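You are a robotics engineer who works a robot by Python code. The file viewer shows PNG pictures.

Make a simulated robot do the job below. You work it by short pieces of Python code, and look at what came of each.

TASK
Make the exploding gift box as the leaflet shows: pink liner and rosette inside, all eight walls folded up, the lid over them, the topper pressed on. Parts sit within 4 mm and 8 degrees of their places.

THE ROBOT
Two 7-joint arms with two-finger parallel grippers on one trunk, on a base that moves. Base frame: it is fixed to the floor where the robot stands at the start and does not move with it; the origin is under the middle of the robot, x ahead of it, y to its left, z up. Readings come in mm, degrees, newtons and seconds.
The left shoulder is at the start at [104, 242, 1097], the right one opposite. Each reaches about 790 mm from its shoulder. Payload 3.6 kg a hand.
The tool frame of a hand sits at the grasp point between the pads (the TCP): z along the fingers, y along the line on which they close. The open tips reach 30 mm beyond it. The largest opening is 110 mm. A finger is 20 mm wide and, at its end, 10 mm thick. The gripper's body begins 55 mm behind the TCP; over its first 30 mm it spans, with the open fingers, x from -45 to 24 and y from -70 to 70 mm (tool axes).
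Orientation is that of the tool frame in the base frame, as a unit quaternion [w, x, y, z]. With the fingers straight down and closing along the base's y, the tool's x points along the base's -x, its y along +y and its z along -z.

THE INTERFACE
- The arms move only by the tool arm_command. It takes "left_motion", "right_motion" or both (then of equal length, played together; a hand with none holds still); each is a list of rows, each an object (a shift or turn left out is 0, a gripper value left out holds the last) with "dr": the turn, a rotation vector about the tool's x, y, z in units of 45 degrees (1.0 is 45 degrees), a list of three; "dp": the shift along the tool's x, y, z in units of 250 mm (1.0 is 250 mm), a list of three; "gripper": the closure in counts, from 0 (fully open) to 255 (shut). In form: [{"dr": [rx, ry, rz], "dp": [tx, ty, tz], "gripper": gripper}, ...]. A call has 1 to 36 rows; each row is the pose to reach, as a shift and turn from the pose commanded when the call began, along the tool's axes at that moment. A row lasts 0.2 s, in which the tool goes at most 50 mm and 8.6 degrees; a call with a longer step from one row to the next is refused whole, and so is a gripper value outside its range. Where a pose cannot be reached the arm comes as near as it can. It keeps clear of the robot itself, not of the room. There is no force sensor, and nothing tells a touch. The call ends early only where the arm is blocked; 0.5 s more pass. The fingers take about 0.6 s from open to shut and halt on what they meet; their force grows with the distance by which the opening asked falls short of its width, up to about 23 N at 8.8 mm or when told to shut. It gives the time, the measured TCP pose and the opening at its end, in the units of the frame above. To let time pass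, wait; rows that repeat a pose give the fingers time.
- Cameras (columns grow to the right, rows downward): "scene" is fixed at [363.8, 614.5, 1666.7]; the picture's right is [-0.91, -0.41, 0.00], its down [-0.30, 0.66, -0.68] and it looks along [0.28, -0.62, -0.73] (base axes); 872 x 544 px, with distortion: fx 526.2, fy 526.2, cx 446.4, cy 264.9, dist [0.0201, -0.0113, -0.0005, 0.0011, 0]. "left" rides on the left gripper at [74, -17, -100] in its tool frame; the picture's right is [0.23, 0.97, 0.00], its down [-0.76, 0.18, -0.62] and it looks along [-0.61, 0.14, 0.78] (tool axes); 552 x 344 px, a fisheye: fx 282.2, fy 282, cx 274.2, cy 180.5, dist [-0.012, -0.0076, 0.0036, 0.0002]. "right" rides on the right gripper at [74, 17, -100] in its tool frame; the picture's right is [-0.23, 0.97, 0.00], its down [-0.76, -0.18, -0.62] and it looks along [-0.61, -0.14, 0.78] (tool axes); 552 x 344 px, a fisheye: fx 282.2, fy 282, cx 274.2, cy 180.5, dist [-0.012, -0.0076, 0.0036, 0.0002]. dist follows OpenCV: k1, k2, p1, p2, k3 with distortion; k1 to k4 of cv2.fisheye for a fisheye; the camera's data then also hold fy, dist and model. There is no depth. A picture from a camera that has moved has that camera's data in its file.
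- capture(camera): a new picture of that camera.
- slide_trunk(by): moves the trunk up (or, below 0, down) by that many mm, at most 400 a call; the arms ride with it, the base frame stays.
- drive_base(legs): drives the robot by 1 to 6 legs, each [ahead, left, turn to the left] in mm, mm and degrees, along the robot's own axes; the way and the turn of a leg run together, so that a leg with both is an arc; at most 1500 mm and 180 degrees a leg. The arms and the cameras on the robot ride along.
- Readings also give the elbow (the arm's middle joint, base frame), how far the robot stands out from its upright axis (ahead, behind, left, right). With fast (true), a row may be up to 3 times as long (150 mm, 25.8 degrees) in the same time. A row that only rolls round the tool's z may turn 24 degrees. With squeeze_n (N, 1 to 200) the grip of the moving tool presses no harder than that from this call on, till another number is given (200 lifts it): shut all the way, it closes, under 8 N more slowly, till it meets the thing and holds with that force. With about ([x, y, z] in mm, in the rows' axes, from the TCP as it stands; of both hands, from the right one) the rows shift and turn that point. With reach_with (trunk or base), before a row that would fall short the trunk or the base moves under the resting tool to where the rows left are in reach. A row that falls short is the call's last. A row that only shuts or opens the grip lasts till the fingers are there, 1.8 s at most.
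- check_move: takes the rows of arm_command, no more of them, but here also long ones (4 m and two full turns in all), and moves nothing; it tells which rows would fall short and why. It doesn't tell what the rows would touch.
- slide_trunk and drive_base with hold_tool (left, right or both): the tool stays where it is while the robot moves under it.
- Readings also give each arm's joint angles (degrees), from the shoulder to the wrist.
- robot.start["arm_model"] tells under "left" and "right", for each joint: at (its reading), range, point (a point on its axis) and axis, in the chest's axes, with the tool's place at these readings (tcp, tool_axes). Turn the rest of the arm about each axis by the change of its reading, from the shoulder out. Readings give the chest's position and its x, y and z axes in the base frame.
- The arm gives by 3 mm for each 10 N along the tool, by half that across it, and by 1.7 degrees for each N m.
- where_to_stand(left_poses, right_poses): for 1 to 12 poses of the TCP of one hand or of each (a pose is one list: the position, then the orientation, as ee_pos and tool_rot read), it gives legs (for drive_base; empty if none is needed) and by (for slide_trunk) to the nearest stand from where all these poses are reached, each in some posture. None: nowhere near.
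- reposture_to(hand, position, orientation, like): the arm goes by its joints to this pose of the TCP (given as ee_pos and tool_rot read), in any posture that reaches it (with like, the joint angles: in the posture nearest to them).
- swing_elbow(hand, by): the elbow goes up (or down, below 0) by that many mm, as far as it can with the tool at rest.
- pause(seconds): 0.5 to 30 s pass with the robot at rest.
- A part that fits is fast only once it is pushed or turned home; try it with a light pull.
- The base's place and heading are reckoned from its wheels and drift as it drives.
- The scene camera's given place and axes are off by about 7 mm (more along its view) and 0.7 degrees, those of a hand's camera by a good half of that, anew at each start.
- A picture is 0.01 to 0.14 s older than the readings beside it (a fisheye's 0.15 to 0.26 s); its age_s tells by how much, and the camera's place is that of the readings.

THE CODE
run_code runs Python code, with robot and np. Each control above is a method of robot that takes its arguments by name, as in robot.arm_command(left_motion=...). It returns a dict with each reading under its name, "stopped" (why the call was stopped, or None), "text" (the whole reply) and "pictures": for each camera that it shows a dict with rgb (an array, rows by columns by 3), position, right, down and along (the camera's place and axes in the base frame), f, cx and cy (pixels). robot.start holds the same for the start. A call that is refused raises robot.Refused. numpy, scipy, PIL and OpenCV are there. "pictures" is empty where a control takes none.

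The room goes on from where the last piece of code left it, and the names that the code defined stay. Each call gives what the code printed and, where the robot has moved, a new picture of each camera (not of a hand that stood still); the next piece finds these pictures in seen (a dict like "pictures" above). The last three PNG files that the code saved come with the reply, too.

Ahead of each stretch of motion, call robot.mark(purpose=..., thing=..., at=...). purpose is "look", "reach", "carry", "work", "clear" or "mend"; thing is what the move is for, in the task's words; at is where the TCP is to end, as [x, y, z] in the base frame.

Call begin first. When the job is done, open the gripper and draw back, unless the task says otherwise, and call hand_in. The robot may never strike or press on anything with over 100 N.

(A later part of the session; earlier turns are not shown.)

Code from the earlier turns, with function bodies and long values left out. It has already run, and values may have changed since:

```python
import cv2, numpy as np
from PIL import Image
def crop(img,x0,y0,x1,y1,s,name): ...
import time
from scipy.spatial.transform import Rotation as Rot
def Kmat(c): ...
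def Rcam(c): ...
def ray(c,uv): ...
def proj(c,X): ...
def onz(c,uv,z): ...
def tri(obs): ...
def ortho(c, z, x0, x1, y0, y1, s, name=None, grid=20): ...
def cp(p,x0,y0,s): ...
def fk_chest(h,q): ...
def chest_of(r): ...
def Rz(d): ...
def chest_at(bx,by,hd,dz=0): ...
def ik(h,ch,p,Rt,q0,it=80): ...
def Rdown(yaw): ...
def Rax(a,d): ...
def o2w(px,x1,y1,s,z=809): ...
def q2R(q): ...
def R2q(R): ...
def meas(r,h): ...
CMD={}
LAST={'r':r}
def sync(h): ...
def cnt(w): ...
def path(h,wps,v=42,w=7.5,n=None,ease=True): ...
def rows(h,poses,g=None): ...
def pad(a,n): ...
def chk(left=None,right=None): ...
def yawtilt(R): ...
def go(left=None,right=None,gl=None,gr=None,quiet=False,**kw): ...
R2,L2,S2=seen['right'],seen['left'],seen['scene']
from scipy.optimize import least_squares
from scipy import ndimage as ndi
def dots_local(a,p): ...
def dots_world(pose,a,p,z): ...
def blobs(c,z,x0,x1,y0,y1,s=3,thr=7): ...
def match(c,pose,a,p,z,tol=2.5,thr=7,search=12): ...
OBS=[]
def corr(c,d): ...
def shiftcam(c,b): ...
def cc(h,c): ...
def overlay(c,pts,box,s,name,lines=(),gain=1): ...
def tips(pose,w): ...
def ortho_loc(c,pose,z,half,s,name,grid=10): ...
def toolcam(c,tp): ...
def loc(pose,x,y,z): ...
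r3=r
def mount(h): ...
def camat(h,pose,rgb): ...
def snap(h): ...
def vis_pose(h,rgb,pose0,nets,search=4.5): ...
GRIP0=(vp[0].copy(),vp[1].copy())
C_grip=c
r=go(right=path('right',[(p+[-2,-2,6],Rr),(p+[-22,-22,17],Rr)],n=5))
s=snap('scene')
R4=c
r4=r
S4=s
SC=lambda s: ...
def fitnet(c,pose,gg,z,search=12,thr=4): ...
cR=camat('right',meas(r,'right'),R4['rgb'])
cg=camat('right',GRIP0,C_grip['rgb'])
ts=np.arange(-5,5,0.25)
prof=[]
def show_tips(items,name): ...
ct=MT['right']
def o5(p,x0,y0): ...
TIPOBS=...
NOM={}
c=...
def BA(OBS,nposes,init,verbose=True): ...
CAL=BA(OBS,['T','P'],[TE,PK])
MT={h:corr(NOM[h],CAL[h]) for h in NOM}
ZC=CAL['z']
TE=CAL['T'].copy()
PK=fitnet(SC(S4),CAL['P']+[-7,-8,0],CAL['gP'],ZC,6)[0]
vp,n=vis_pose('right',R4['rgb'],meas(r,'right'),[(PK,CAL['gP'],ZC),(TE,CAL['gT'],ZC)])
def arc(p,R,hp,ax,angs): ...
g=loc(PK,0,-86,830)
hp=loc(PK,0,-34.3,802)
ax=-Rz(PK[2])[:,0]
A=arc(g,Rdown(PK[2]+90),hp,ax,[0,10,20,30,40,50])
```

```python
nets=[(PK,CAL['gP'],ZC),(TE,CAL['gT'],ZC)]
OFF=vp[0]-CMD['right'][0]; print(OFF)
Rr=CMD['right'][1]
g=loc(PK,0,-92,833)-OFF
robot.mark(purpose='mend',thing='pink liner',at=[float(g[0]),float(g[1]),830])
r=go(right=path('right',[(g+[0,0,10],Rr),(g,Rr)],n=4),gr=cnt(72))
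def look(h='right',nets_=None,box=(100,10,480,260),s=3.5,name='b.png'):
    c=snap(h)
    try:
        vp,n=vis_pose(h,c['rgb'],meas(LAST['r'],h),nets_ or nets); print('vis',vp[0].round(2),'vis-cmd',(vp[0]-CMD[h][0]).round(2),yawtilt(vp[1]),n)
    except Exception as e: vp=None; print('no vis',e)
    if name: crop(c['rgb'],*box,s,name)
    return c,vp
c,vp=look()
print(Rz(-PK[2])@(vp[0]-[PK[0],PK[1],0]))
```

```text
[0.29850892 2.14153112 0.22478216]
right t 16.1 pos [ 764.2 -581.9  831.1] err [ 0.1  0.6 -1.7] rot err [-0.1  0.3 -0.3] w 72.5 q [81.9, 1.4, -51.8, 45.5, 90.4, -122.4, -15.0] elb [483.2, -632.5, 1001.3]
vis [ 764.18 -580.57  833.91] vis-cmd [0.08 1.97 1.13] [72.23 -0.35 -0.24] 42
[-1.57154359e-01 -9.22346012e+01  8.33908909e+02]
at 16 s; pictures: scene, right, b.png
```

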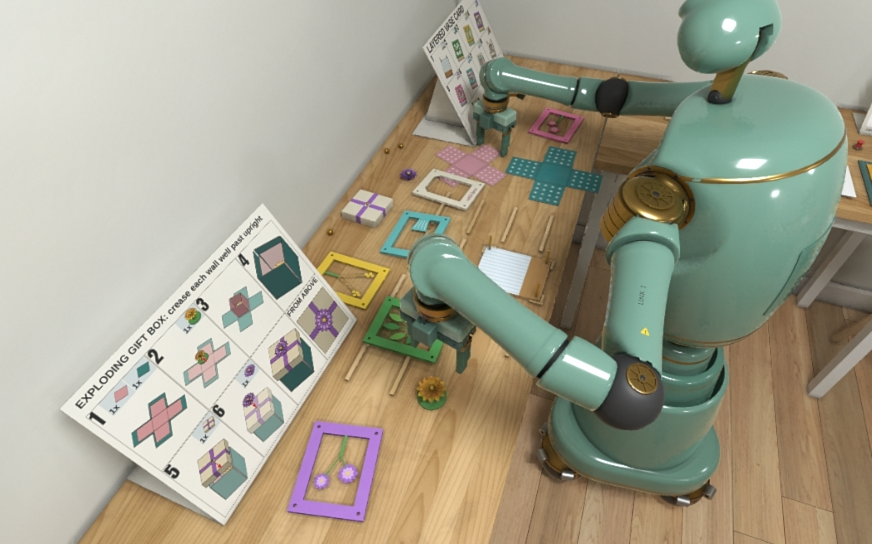

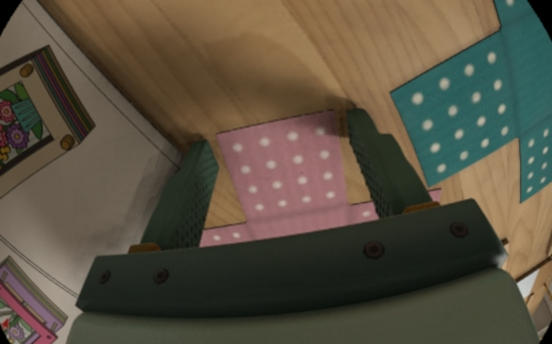

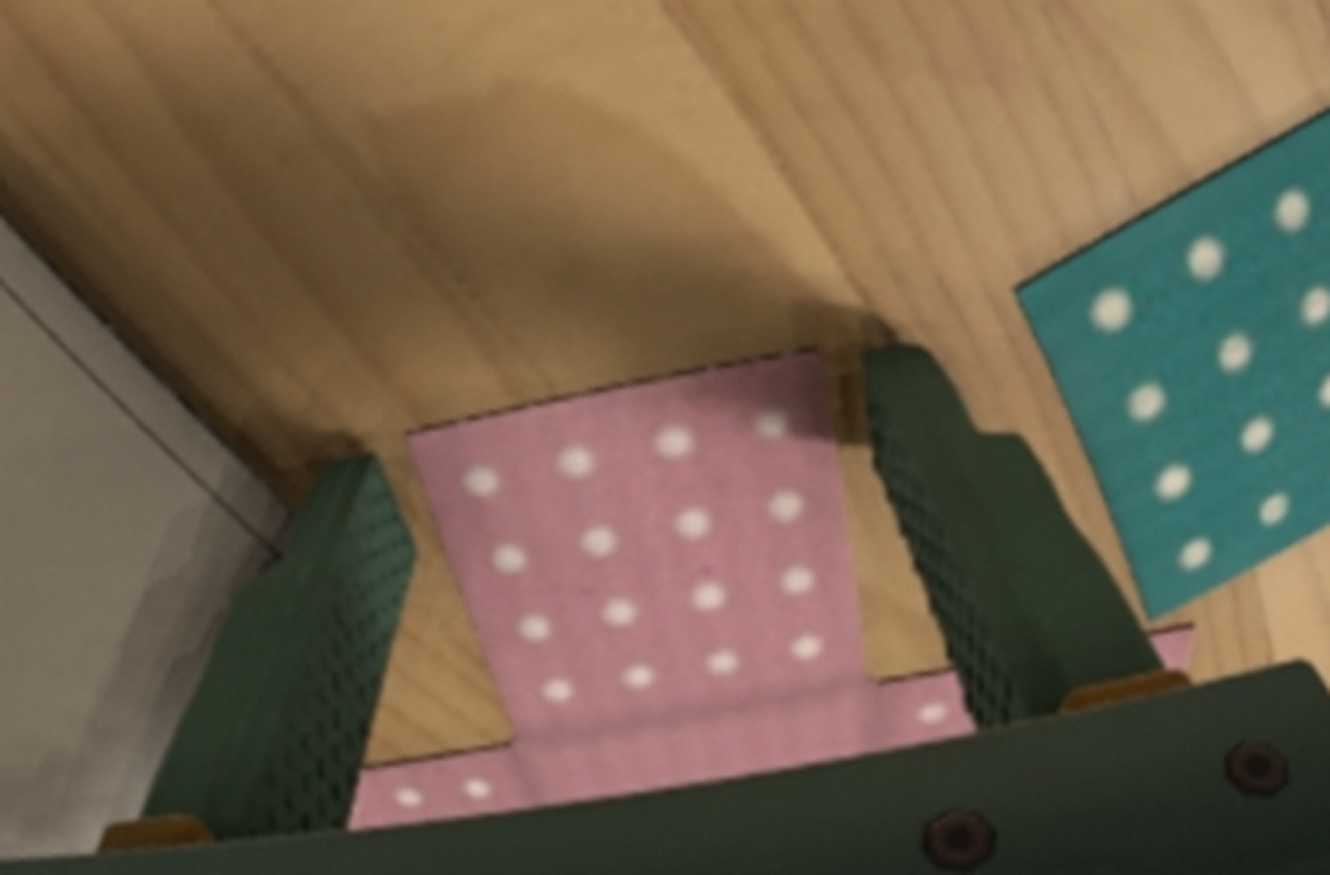

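```python
p=CMD['right'][0].copy(); p[2]=828.5
r=go(right=[(p,Rr)]); c,vp=look()
p=p+[0,0,-1.5]
r=go(right=[(p,Rr)]); c,vp=look()
```

```text
right t 16.5 pos [ 766.1 -580.8  830.3] err [2.  1.7 1.8] rot err [-0.1  0.2 -0.2] w 71.8 q [81.9, 1.1, -51.8, 44.8, 89.7, -121.5, -15.8] elb [481.7, -634.5, 997.7]
vis [ 764.5  -580.78  833.75] vis-cmd [0.4  1.76 5.25] [72.2  -0.31 -0.25] 41
right t 17.0 pos [ 766.  -580.7  830.2] err [1.9 1.8 3.2] rot err [-0.1  0.1 -0.5] w 72.2 q [81.8, 1.2, -51.8, 44.9, 89.6, -121.3, -15.9] elb [483.4, -635.3, 999.2]
vis [ 764.99 -580.83  830.92] vis-cmd [0.89 1.7  3.92] [72.15  0.   -0.26] 36
at 17 s; pictures: scene, b.png
```

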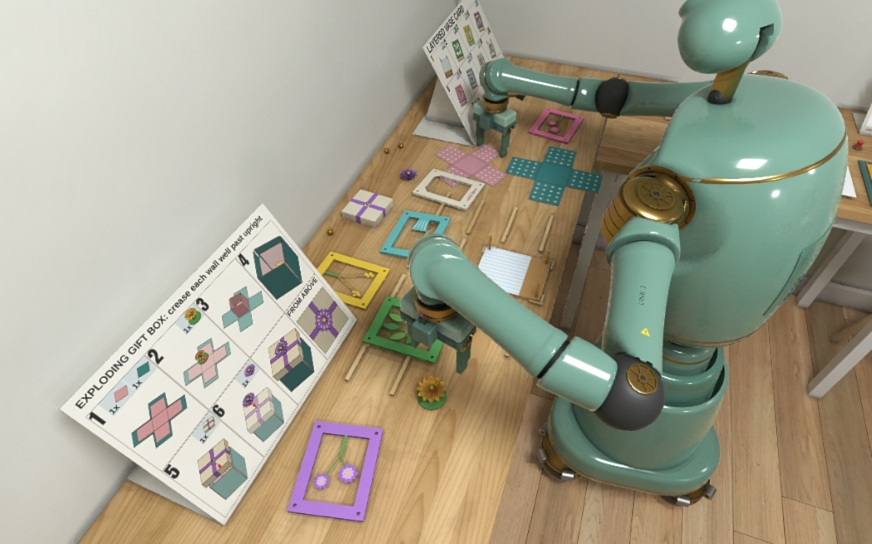

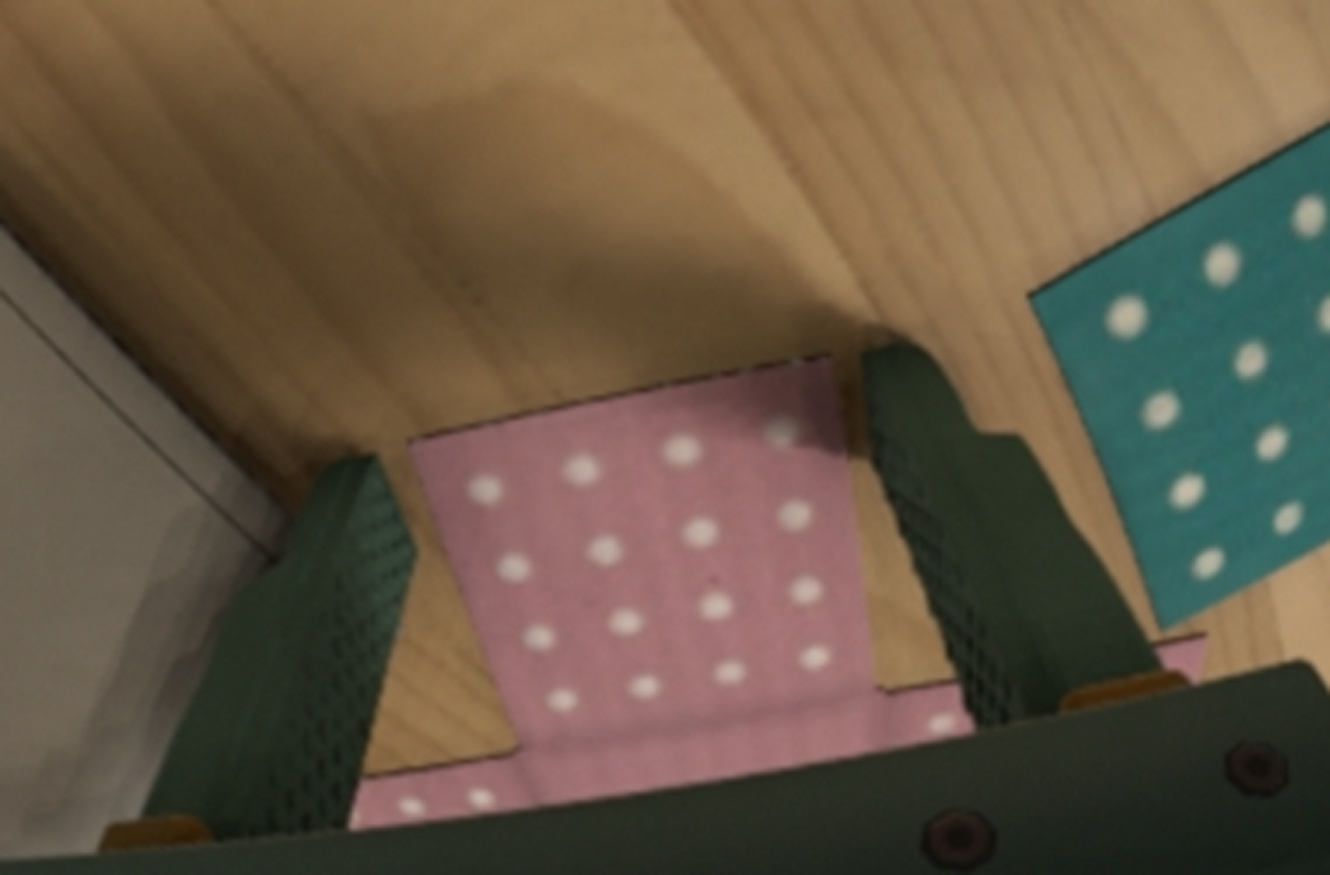

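```python
p[2]=829.6; p[:2]+=Rz(PK[2])[:2,0]*-0.8
r=go(right=[(p,Rr)]*4,gr=cnt(55),squeeze_n=3)
time.sleep(0.3)
c,vp=look()
```

```text
right t 18.6 pos [ 766.3 -582.1  829.7] err [3.  0.2 0.1] rot err [-0.1  0.1 -0.5] w 64.1 q [81.7, 1.3, -51.8, 45.4, 89.8, -121.6, -15.5] elb [482.1, -634.2, 996.8]
vis [ 764.52 -580.97  831.19] vis-cmd [1.18 1.31 1.59] [ 7.215e+01 -2.000e-02 -3.500e-01] 36
at 19 s; pictures: scene, right, b.png
```

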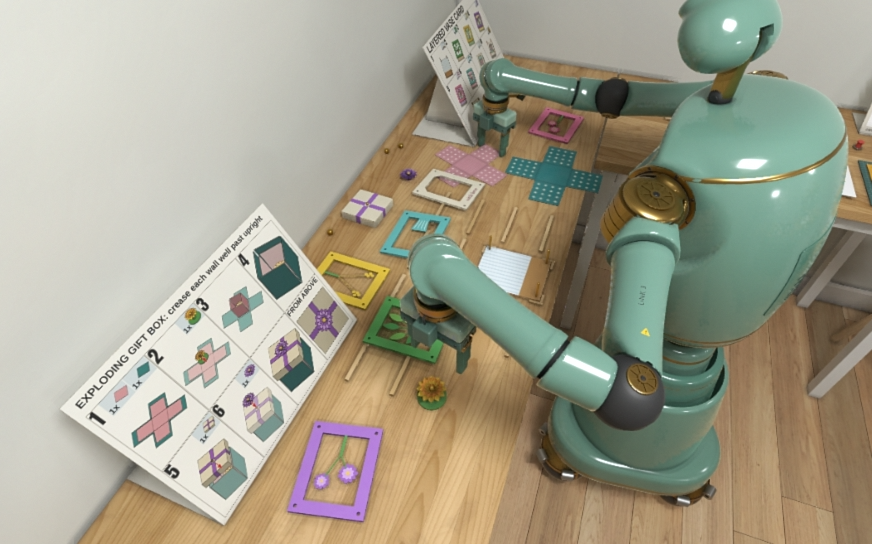

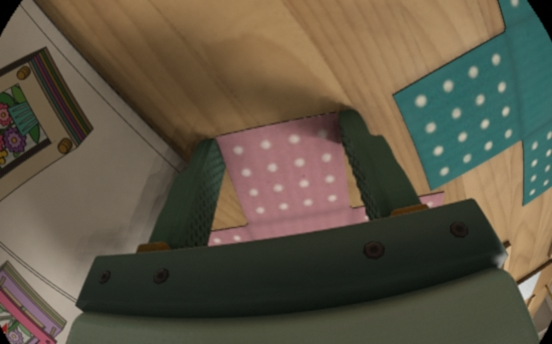

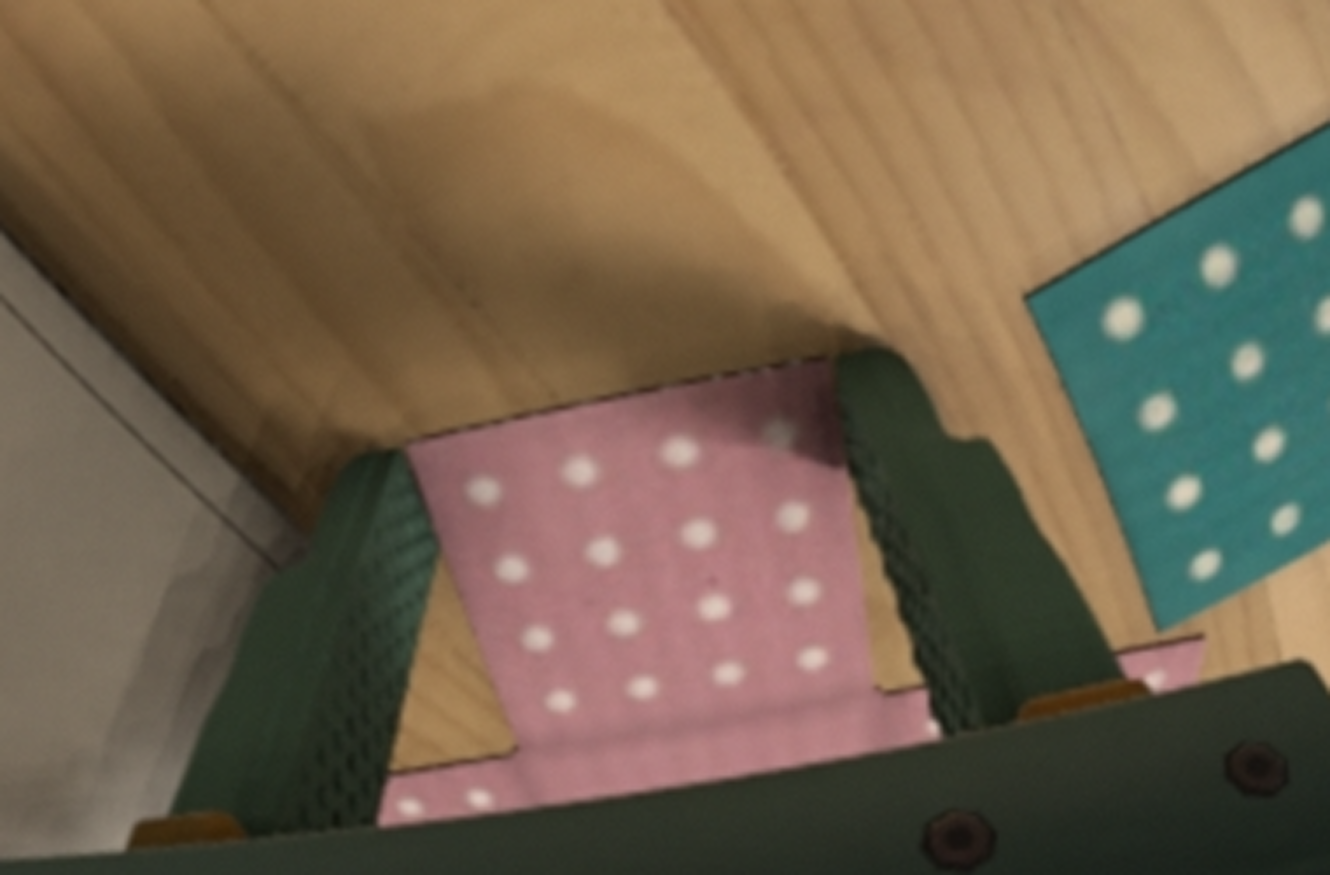

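```python
def lift_path(p0,R0_,out,r0,angs,tilts,tipz=29.3,corner=9.5):
    """pivot = hinge-side corner of the pads, r0 from the hinge; out = horizontal unit vector away from the hinge; tilt>0 leans the hand outward"""
    out=np.array(out,float); up=np.array([0,0,1.]); ax=np.cross(up,out)
    C0=p0+R0_[:,2]*tipz-out*corner; H=C0-out*r0; res=[]
    for a,t in zip(angs,tilts):
        C=H+r0*(out*np.cos(np.radians(a))+up*np.sin(np.radians(a))); Q=Rax(ax,t)
        res.append((C+Q@(p0-C0),Q@R0_))
    return res
out=-Rz(PK[2])[:,1]; pG=p+[0,0,0.8]; RG=Rr
A=lift_path(pG,RG,out,48,[2,6,12,18,22],[2,7,12,15,16])
r=go(right=A)
time.sleep(0.3)
c,vp=look(nets_=nets[1:]); s=snap('scene')
crop(s['rgb'],395,100,560,225,7,'a.png')
```

```text
right t 20.0 pos [ 764.1 -586.6  840.4] err [ 2.1 -0.3 -4.2] rot err [-0.  -0.1 -0.3] w 64.2 q [77.5, 7.7, -43.9, 53.3, 96.3, -116.7, -20.4] elb [466.5, -669.6, 980.5]
vis [ 763.11 -584.87  841.22] vis-cmd [ 1.08  1.42 -3.41] [72.2   4.94 14.66] 26
at 20 s; pictures: scene, right, b.png, a.png
```

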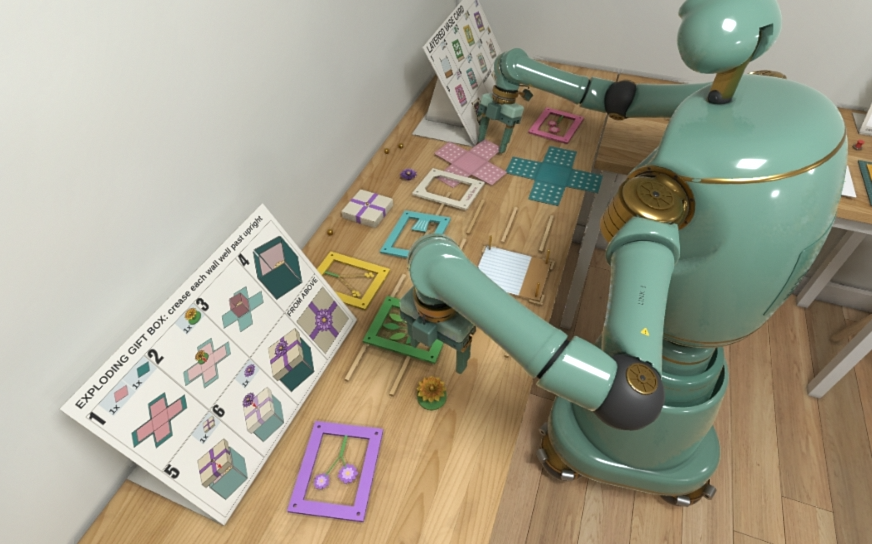

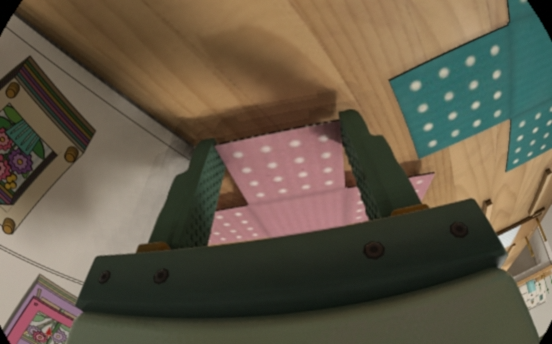

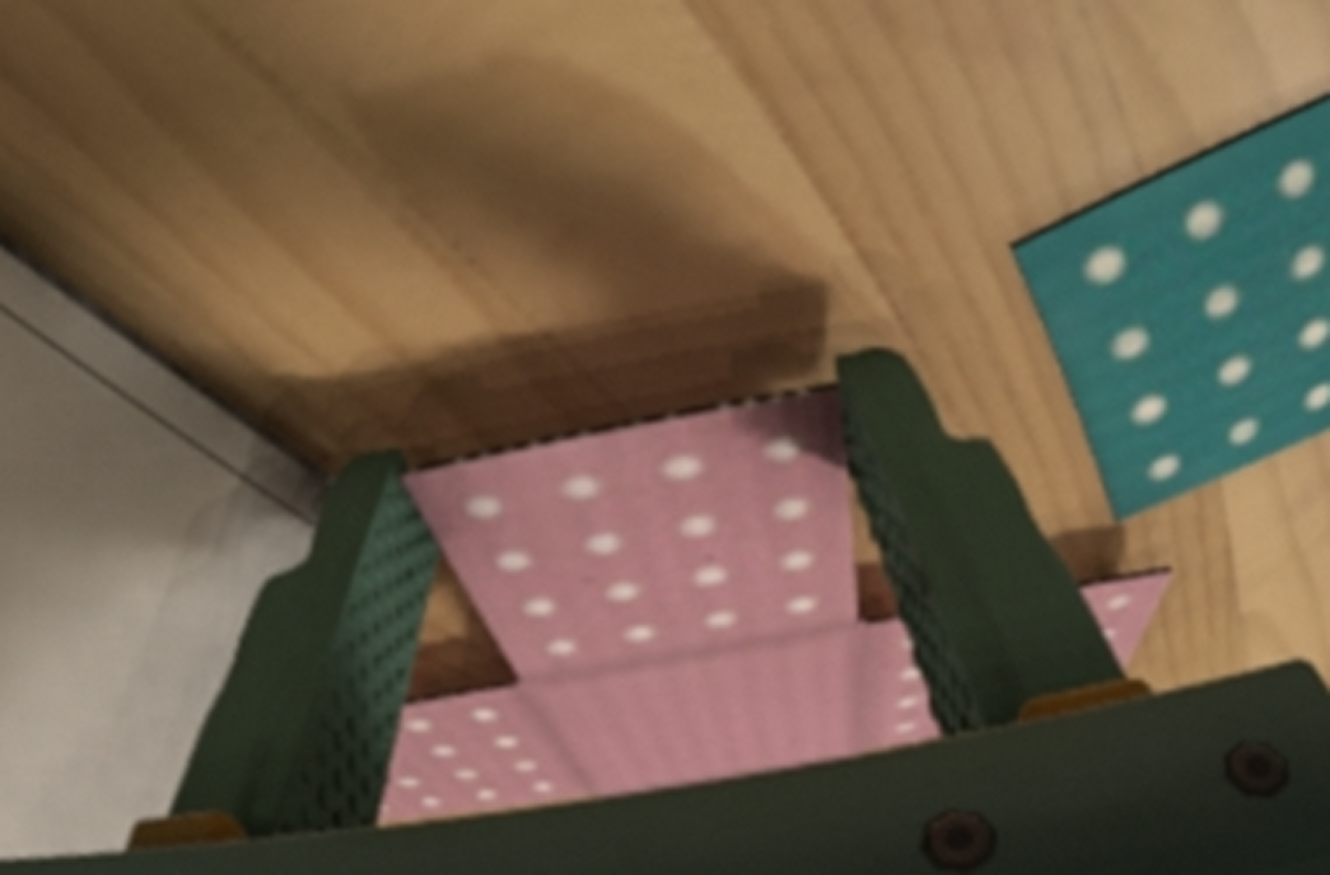

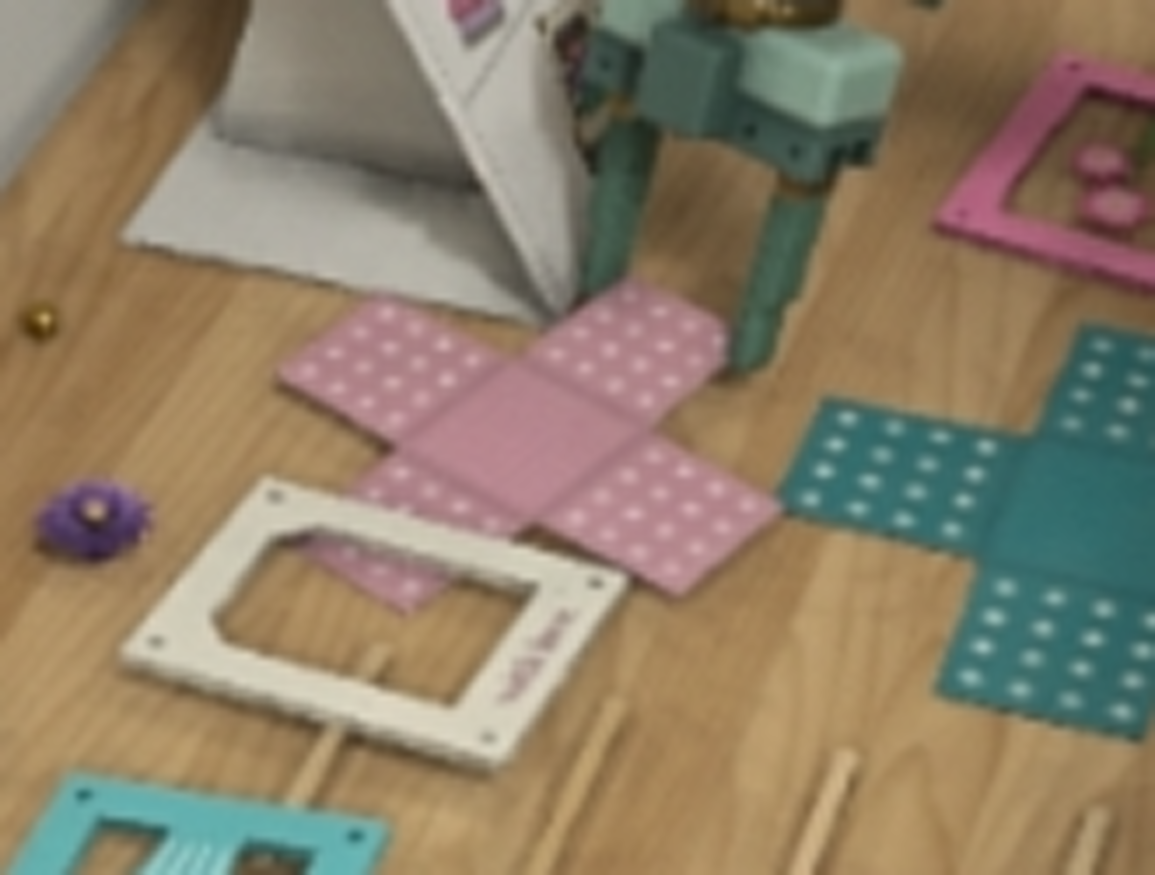

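```python
R5,S5,r5,vp5=c,s,r,vp
print(r['chest position'],r4['chest position'],r3['chest position'])
GEO={'P':dict(h=34.3,L=68.2,w0=67.7,w1=63.7,g=CAL['gP']),'T':dict(h=41.5,L=82,w0=82,w1=78,g=CAL['gT'])}
def wall_pts(o,k,ang,rs):
    """points (r along the wall from the hinge, s across) of wall k (0:+x,1:+y,2:-x,3:-y) in the net's frame"""
    rs=np.array(rs,float).reshape(-1,2); a=np.radians(ang)
    return np.c_[GEO[o]['h']+rs[:,0]*np.cos(a),rs[:,1],rs[:,0]*np.sin(a)]@Rz(90*k).T
def dot_rs(o):
    a,p_=GEO[o]['g']; return [(a-GEO[o]['h']+i*p_,(j-1.5)*p_) for i in range(4) for j in range(4)]
def netT(x): return np.array(x[:3]),Rz(x[5])@Rot.from_rotvec(np.radians([x[3],x[4],0])).as_matrix()
def net_dots(o,x):
    t,Q=netT(x); return np.concatenate([wall_pts(o,k,x[6+k],dot_rs(o)) for k in range(4)])@Q.T+t
def net_lines(o,x):
    G=GEO[o]; t,Q=netT(x)
    return [wall_pts(o,k,x[6+k],[(0,-G['w0']/2),(G['L'],-G['w1']/2),(G['L'],G['w1']/2),(0,G['w0']/2),(0,-G['w0']/2)])@Q.T+t for k in range(4)]
def img_blobs(rgb,sig=(1.0,2.5),thr=4,up=3):
    g=cv2.resize((rgb[...,1]*0.6+rgb[...,2]*0.4).astype(np.float32),None,fx=up,fy=up,interpolation=cv2.INTER_CUBIC)
    d=ndi.gaussian_filter(g,sig[0]*up)-ndi.gaussian_filter(g,sig[1]*up)
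    mx=(d==ndi.maximum_filter(d,2*up+1))&(d>thr)
    rr,cc_=np.nonzero(mx); k=(rr>2)&(cc_>2)&(rr<d.shape[0]-3)&(cc_<d.shape[1]-3); rr,cc_=rr[k],cc_[k]
    dxx=d[rr,cc_-2]-2*d[rr,cc_]+d[rr,cc_+2]; dyy=d[rr-2,cc_]-2*d[rr,cc_]+d[rr+2,cc_]; dxy=(d[rr+2,cc_+2]+d[rr-2,cc_-2]-d[rr+2,cc_-2]-d[rr-2,cc_+2])/4
    ok=(dxx*dyy-dxy**2)>0.09*(dxx+dyy)**2
    u=cc_+(d[rr,cc_-2]-d[rr,cc_+2])/dxx; v=rr+(d[rr-2,cc_]-d[rr+2,cc_])/dyy
    return (np.c_[u,v][ok]+.5)/up-.5
from scipy.spatial import cKDTree
def fit3d(o,cams,x0,sd,trials=25,seed=0,verbose=True):
    x0=np.array(x0,float); sd=np.array(sd,float)
    Bs=[img_blobs(c['rgb'],(0.8,2) if c['model']!='fisheye' else (1.3,3.2)) for c in cams]; Ts=[cKDTree(B) for B in Bs]
    rng=np.random.default_rng(seed); best=None
    for t in range(trials):
        x=x0+(rng.normal(size=len(x0))*sd*0.5 if t else 0)
        for tol in (4,3,2,1.2,1.0):
            M=[]
            for c,B,T in zip(cams,Bs,Ts):
                d,j=T.query(proj(c,net_dots(o,x))); ok=d<tol*(1.6 if c['model']=='fisheye' else 0.8); M.append((ok,B[j[ok]]))
            f=lambda y:np.concatenate([(proj(c,net_dots(o,y)[ok])-u).ravel()/(0.5 if c['model']=='fisheye' else 0.25) for c,(ok,u) in zip(cams,M) if ok.any()]+[(y-x0)/sd])
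            s_=least_squares(f,x,loss='soft_l1',max_nfev=8); x=s_.x
        sc=sum(np.exp(-T.query(proj(c,net_dots(o,x)))[0]**2/(1.0 if c['model']=='fisheye' else 0.3)).sum() for c,T in zip(cams,Ts))
        if best is None or sc>best[0]: best=(sc,x,[ok.reshape(4,16).sum(1).tolist() for ok,_ in M])
    if verbose: print(o,'fit',best[1].round(2).tolist(),'score',round(best[0],1),best[2])
    return best[1]
c5=camat('right',vp5,R5['rgb'])
XP=fit3d('P',[c5,SC(S5)],[PK[0],PK[1]+1,ZC+6,-4,0,PK[2],0,0,0,3],[2,2,3,3,1,1,3,3,3,5])
overlay(c5,net_dots('P',XP),(150,90,480,260),4,'b.png',net_lines('P',XP))
overlay(SC(S5),net_dots('P',XP),(410,125,540,205),9,'a.png',net_lines('P',XP))
```

```text
[253.3, -320.7, 1103.0] [253.4, -320.7, 1103.0] [253.4, -320.6, 1103.0]
P fit [793.79, -490.47, 810.05, -4.67, -0.08, -18.3, 0.51, -1.78, -0.58, 0.06] score 59.3 [[10, 0, 3, 16], [16, 6, 16, 13]]
at 20 s; pictures: b.png, a.png
```

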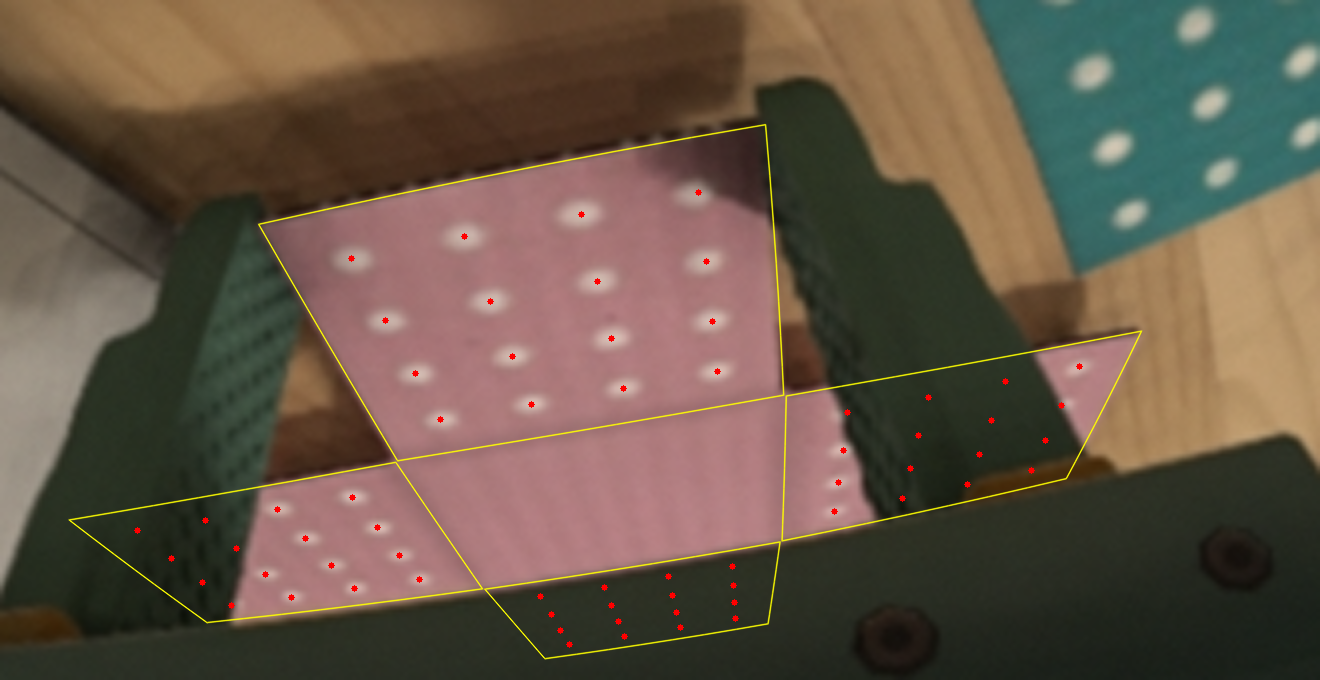

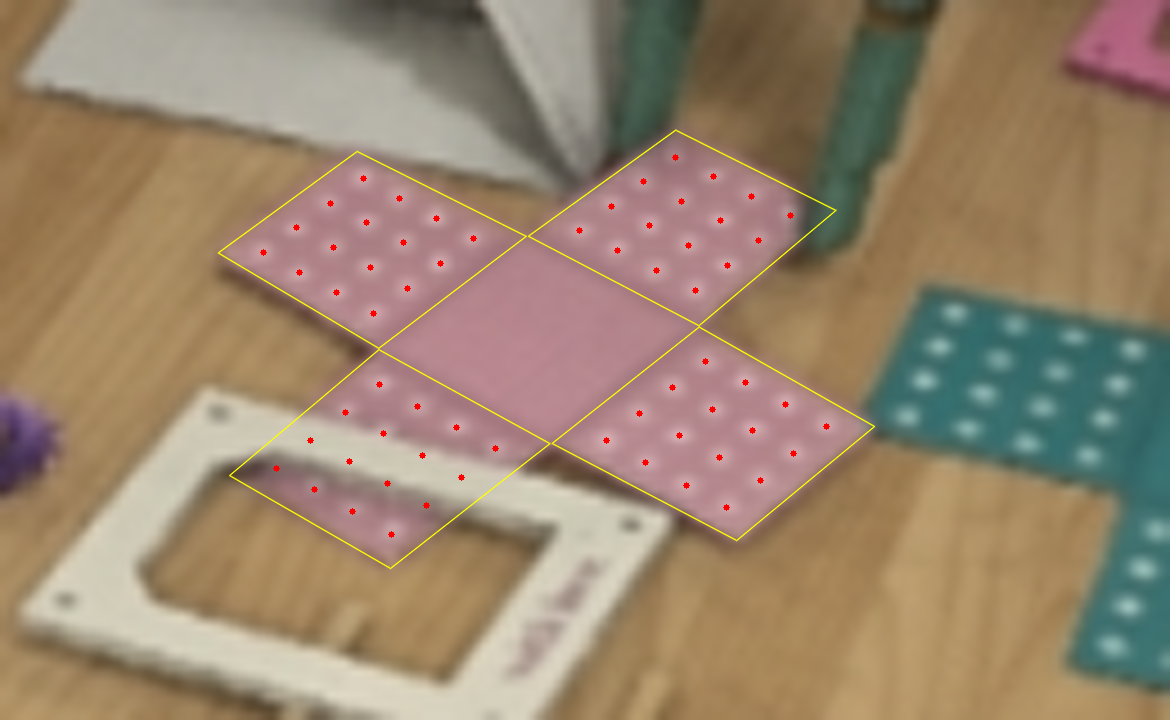

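```python
t_,Q_=netT(XP)
Ctool=np.array([-9.5,0,29.3])
Cw=vp5[0]+vp5[1]@Ctool; Cn=Q_.T@(Cw-t_); print('pivot in net frame',Cn)
tipW=t_+Q_@np.array([0,102.5,0]); print(tipW)
OFF=np.array([0.5,1.5,-1.0]); Rt=CMD['right'][1]
LEN=102.5-Cn[1]
def pose_for(tip,yaw,slope,Rt):
    o=-Rz(yaw)[:,1]; C=np.array(tip)+LEN*(o*np.cos(np.radians(slope))+np.array([0,0,np.sin(np.radians(slope))]))+[0,0,Cn[2]]
    return (C-Rt@Ctool-OFF,Rt)
tip0=np.array([tipW[0],tipW[1],ZC])
A=[pose_for(tip0+[-0.2*d,-d,0],XP[5],s_,Rax(np.cross([0,0,1],out),-k)@Rt) for d,s_,k in [(0,8,0),(3,12,0),(8,16,1),(16,19,2),(25,22,3),(34,24,4),(42,25,5),(47,26,6),(49,26,6)]]
for a,(d,s_) in zip(A,[(0,8),(3,12),(8,16),(16,19),(25,22),(34,24),(42,25),(47,26),(49,26)]):
    # far wall's right edge where it passes the stand's face
    o=-Rz(XP[5])[:,1]; e=tip0+[-0.2*d,-d,0]+136*(o*np.cos(np.radians(s_))+np.array([0,0,np.sin(np.radians(s_))])); xs=815+0.58*(e[2]-801); u=Rz(XP[5])[:,0]
    print(a[0].round(1),'edge y at the stand',(e+u*(xs-e[0])/u[0]).round(0),'corner',(e+u*102).round())
chk(right=A)
```

```text
pivot in net frame [  0.49252019 -82.44195162  -1.25153886]
[ 825.87590551 -393.48199812  801.70486407]
[ 762.6 -585.2  853. ] edge y at the stand [ 827. -536.  821.] corner [ 880. -553.  821.]
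[ 762.7 -586.1  865.7] edge y at the stand [ 832. -539.  830.] corner [ 880. -555.  830.]
[ 762.8 -587.7  878.5] edge y at the stand [ 837. -543.  839.] corner [ 880. -558.  839.]
[ 762.3 -592.5  888.1] edge y at the stand [ 841. -551.  846.] corner [ 879. -564.  846.]
[ 761.7 -597.9  897.4] edge y at the stand [ 845. -559.  853.] corner [ 878. -570.  853.]
[ 760.8 -604.   903.6] edge y at the stand [ 848. -568.  857.] corner [ 877. -577.  857.]
[ 759.8 -610.3  906.8] edge y at the stand [ 849. -576.  859.] corner [ 876. -585.  859.]
[ 759.4 -613.6  910. ] edge y at the stand [ 850. -580.  862.] corner [ 875. -589.  862.]
[ 759.  -615.6  910. ] edge y at the stand [ 850. -583.  862.] corner [ 875. -591.  862.]
every row is in reach
at 20 s; pictures: scene
```

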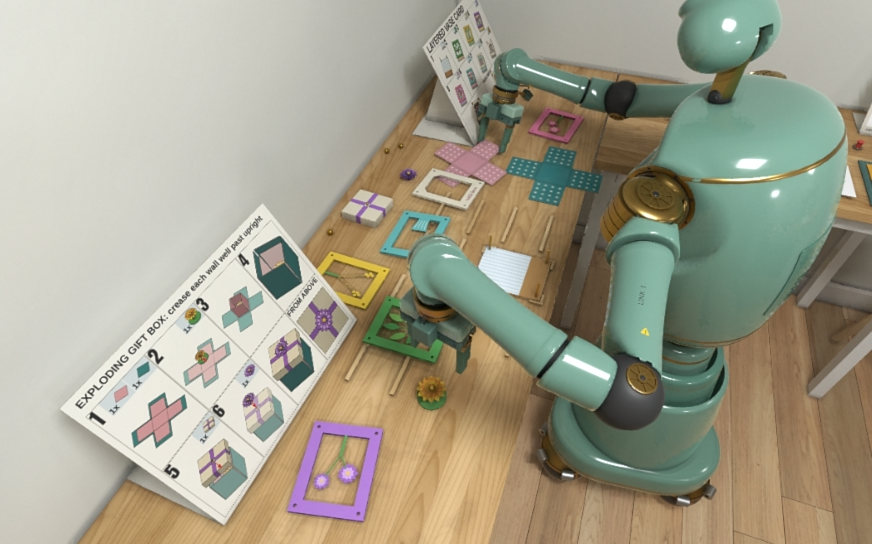

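```python
PL=[(0,8,0,0),(3,13,0,0),(8,18,1,0),(16,22,3,-1),(25,26,5,-2),(34,29,7,-4),(42,30,8,-5),(48,30,8,-6),(51,30,8,-6)]
A=[]
for d,s_,k,dy in PL:
    tp=tip0+[-0.45*d,-d,0]; yw=XP[5]+dy
    A.append(pose_for(tp,yw,s_,Rz(dy)@Rax(np.cross([0,0,1],out),-k)@Rt))
    o=-Rz(yw)[:,1]; e=tp+136*(o*np.cos(np.radians(s_))+np.array([0,0,np.sin(np.radians(s_))])); xs=815+0.58*(e[2]-801); u=Rz(yw)[:,0]
    print(A[-1][0].round(1),'edge y at the stand',(e+u*(xs-e[0])/u[0]).round(0),'corner',(e+u*102).round(),'tip corner',(tp-32*u).round())
robot.mark(purpose='carry',thing='pink liner',at=[571,-627,832])
r=go(right=A[:5],squeeze_n=4)
time.sleep(0.3)
c,vp=look(nets_=nets[1:]); s=snap('scene')
crop(s['rgb'],395,100,560,225,7,'a.png')
```

```text
[ 762.6 -585.2  853. ] edge y at the stand [ 827. -536.  821.] corner [ 880. -553.  821.] tip corner [ 795. -383.  802.]
[ 762.2 -585.5  868.9] edge y at the stand [ 833. -539.  833.] corner [ 880. -554.  833.] tip corner [ 794. -386.  802.]
[ 761.4 -585.9  884.7] edge y at the stand [ 840. -544.  844.] corner [ 878. -556.  844.] tip corner [ 792. -391.  802.]
[ 756.4 -587.8  897.4] edge y at the stand [ 845. -552.  853.] corner [ 873. -562.  853.] tip corner [ 788. -399.  802.]
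[ 751.4 -589.9  909.8] edge y at the stand [ 850. -562.  862.] corner [ 868. -569.  862.] tip corner [ 785. -407.  802.]
[ 743.5 -591.6  918.8] edge y at the stand [ 854. -574.  868.] corner [ 860. -576.  868.] tip corner [ 781. -415.  802.]
[ 737.9 -596.5  921.9] edge y at the stand [ 855. -584.  870.] corner [ 854. -584.  870.] tip corner [ 778. -423.  802.]
[ 732.4 -601.3  921.9] edge y at the stand [ 855. -594.  870.] corner [ 849. -591.  870.] tip corner [ 775. -428.  802.]
[ 731.1 -604.3  921.9] edge y at the stand [ 855. -597.  870.] corner [ 847. -594.  870.] tip corner [ 774. -431.  802.]
right t 21.3 pos [ 753.5 -589.4  906.4] err [ 2.1  0.5 -3.4] rot err [ 0.  -0.3 -0.2] w 64.2 q [83.5, 9.9, -47.0, 60.1, 106.9, -130.0, -4.0] elb [466.7, -680.7, 1010.3]
vis [ 754.68 -586.98  901.02] vis-cmd [ 3.27  2.94 -8.74] [70.7   4.24 11.23] 33
at 21 s; pictures: scene, right, b.png, a.png
```

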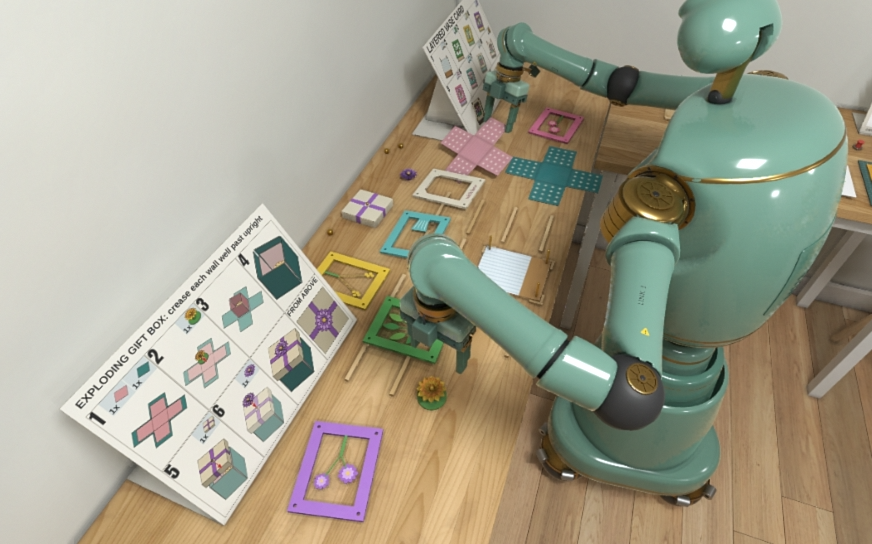

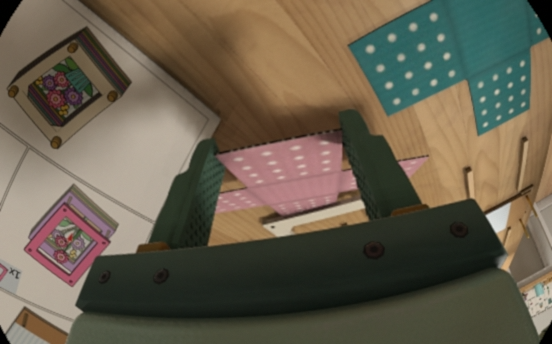

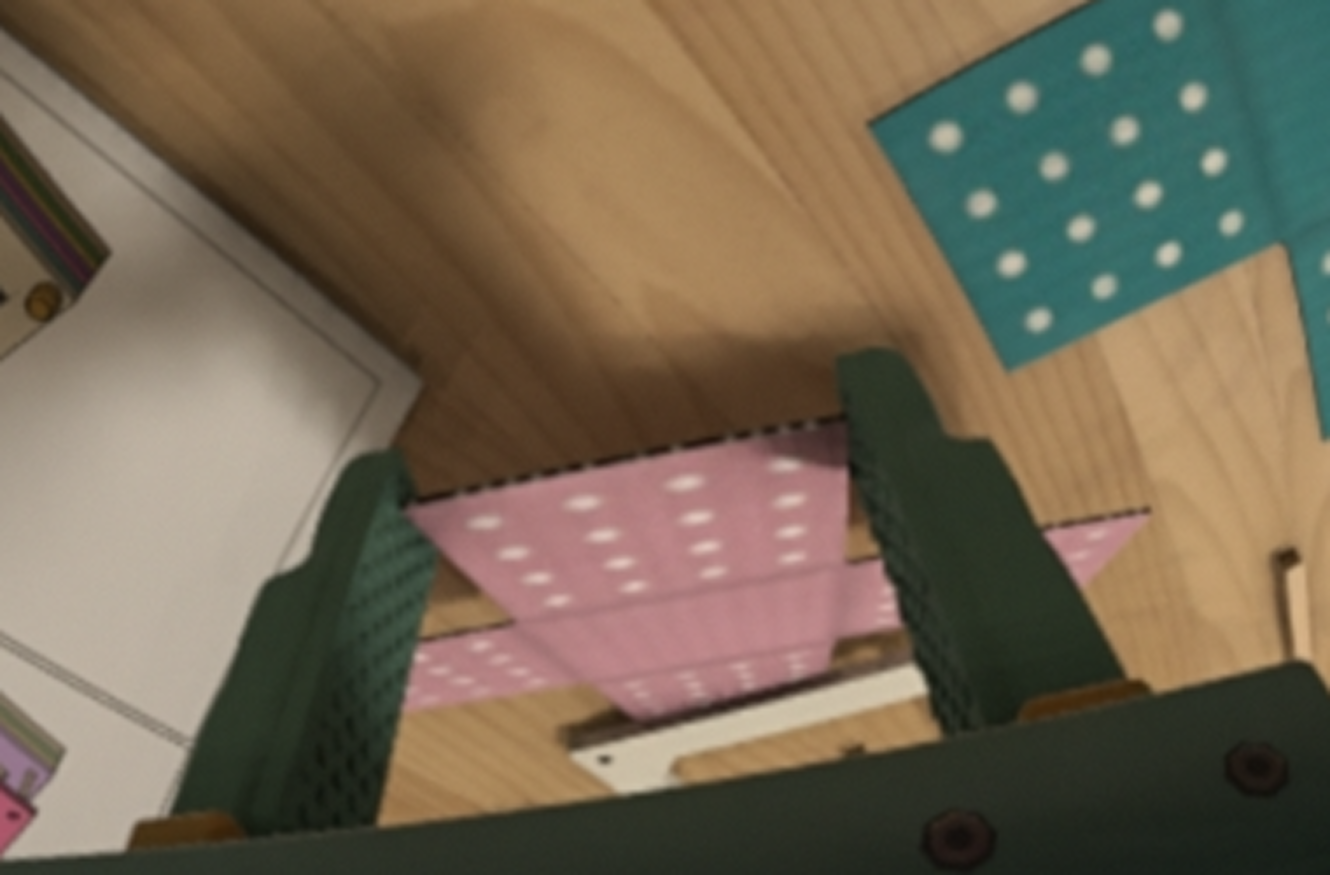

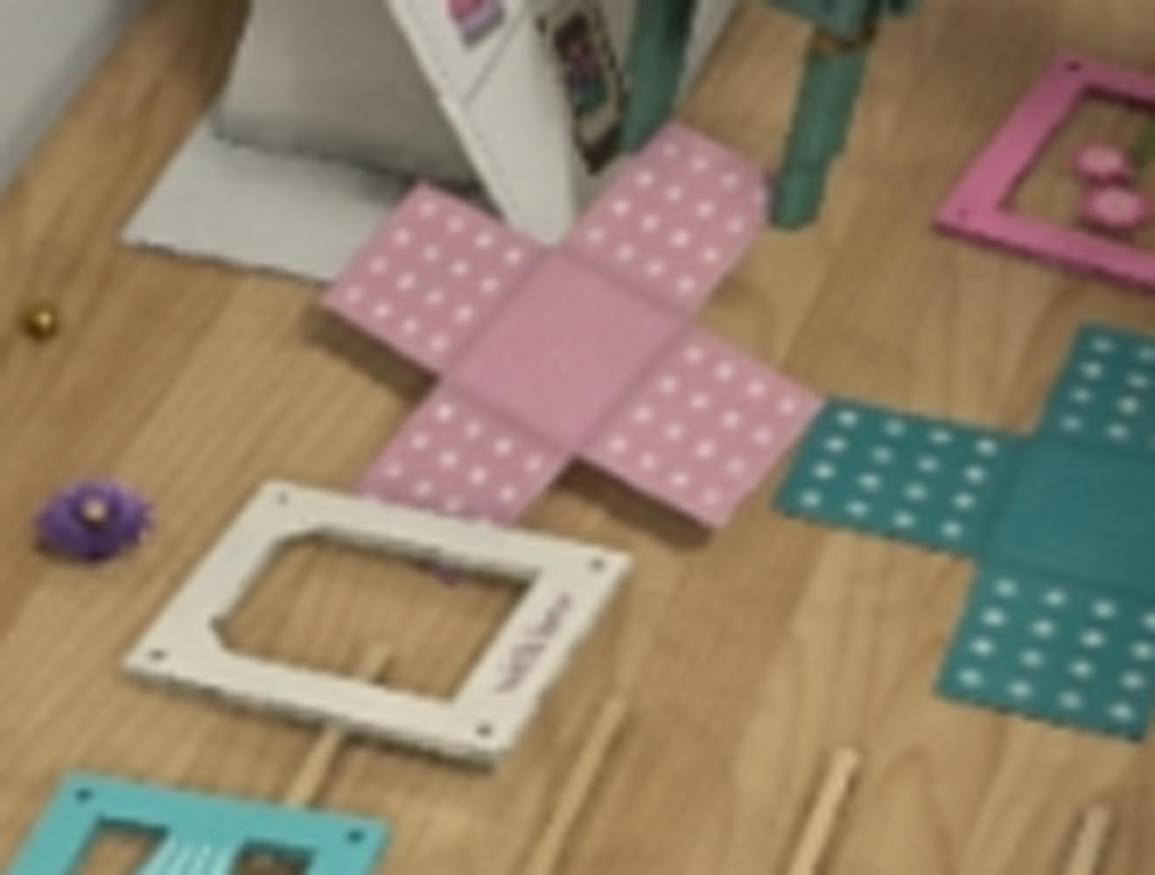

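```python
tp=tip0+[-27,-56,0]; A2=A[5:8]+[pose_for(tp,XP[5]-6,30,Rz(-6)@Rax(np.cross([0,0,1],out),-8)@Rt)]*2
r=go(right=A2)
```

```text
right t 22.6 pos [ 728.1 -607.6  917.9] err [ 1.1  1.7 -4. ] rot err [ 0.1  0.  -0.2] w 64.4 q [83.9, 15.9, -50.4, 68.9, 114.3, -135.1, 7.5] elb [453.2, -711.0, 1013.3]
at 23 s; pictures: scene, right
```

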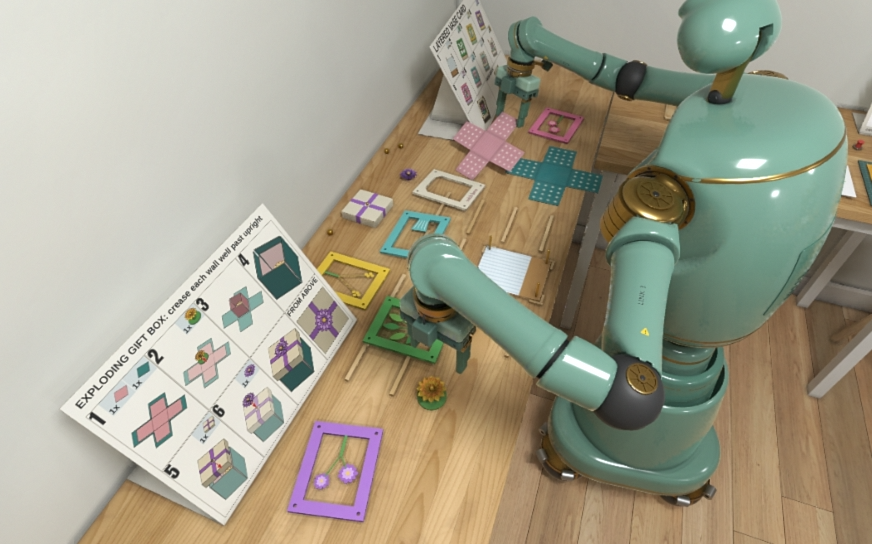

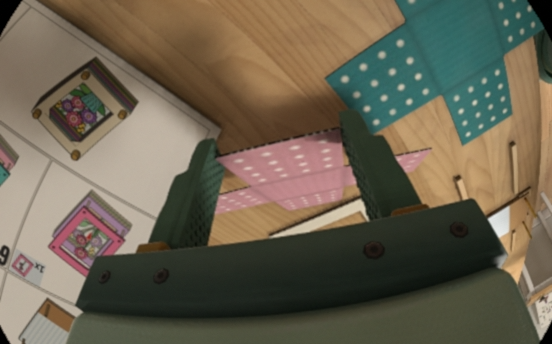

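```python
R6,S6=seen['right'],seen['scene']
vp6,n=vis_pose('right',R6['rgb'],meas(r,'right'),nets[1:]); print(vp6[0],yawtilt(vp6[1]),n,CMD['right'][0])
c6=camat('right',vp6,R6['rgb'])
Cw=vp6[0]+vp6[1]@Ctool; yw=XP[5]-6; o=-Rz(yw)[:,1]; ctr=Cw-82.4*(o*np.cos(np.radians(29.5))+[0,0,np.sin(np.radians(29.5))])+[0,0,1.2]
XP6=fit3d('P',[c6,SC(S6)],[*ctr,-29.5,0,yw,0,0,0,0],[2,2,2,2,1,1,2,3,2,3])
overlay(c6,net_dots('P',XP6),(150,90,480,260),4,'b.png',net_lines('P',XP6))
overlay(SC(S6),net_dots('P',XP6),(400,105,560,215),8,'a.png',net_lines('P',XP6))
t_,Q_=netT(XP6); print('pivot',Q_.T@(Cw-t_),'tip',t_+Q_@np.array([0,102.5,0]))
```

```text
[ 727.22790419 -607.62492807  919.05987305] [66.33  3.31  7.32] 37 [ 727.03886971 -609.30117971  921.89195588]
P fit [758.65, -526.67, 851.22, -28.8, 0.26, -21.05, 1.8, 0.27, -0.27, 0.5] score 76.7 [[9, 6, 3, 16], [16, 16, 14, 15]]
pivot [  0.32872519 -83.62090243  -0.14992711] tip [ 790.80865109 -442.80931598  801.83644233]
at 23 s; pictures: b.png, a.png
```

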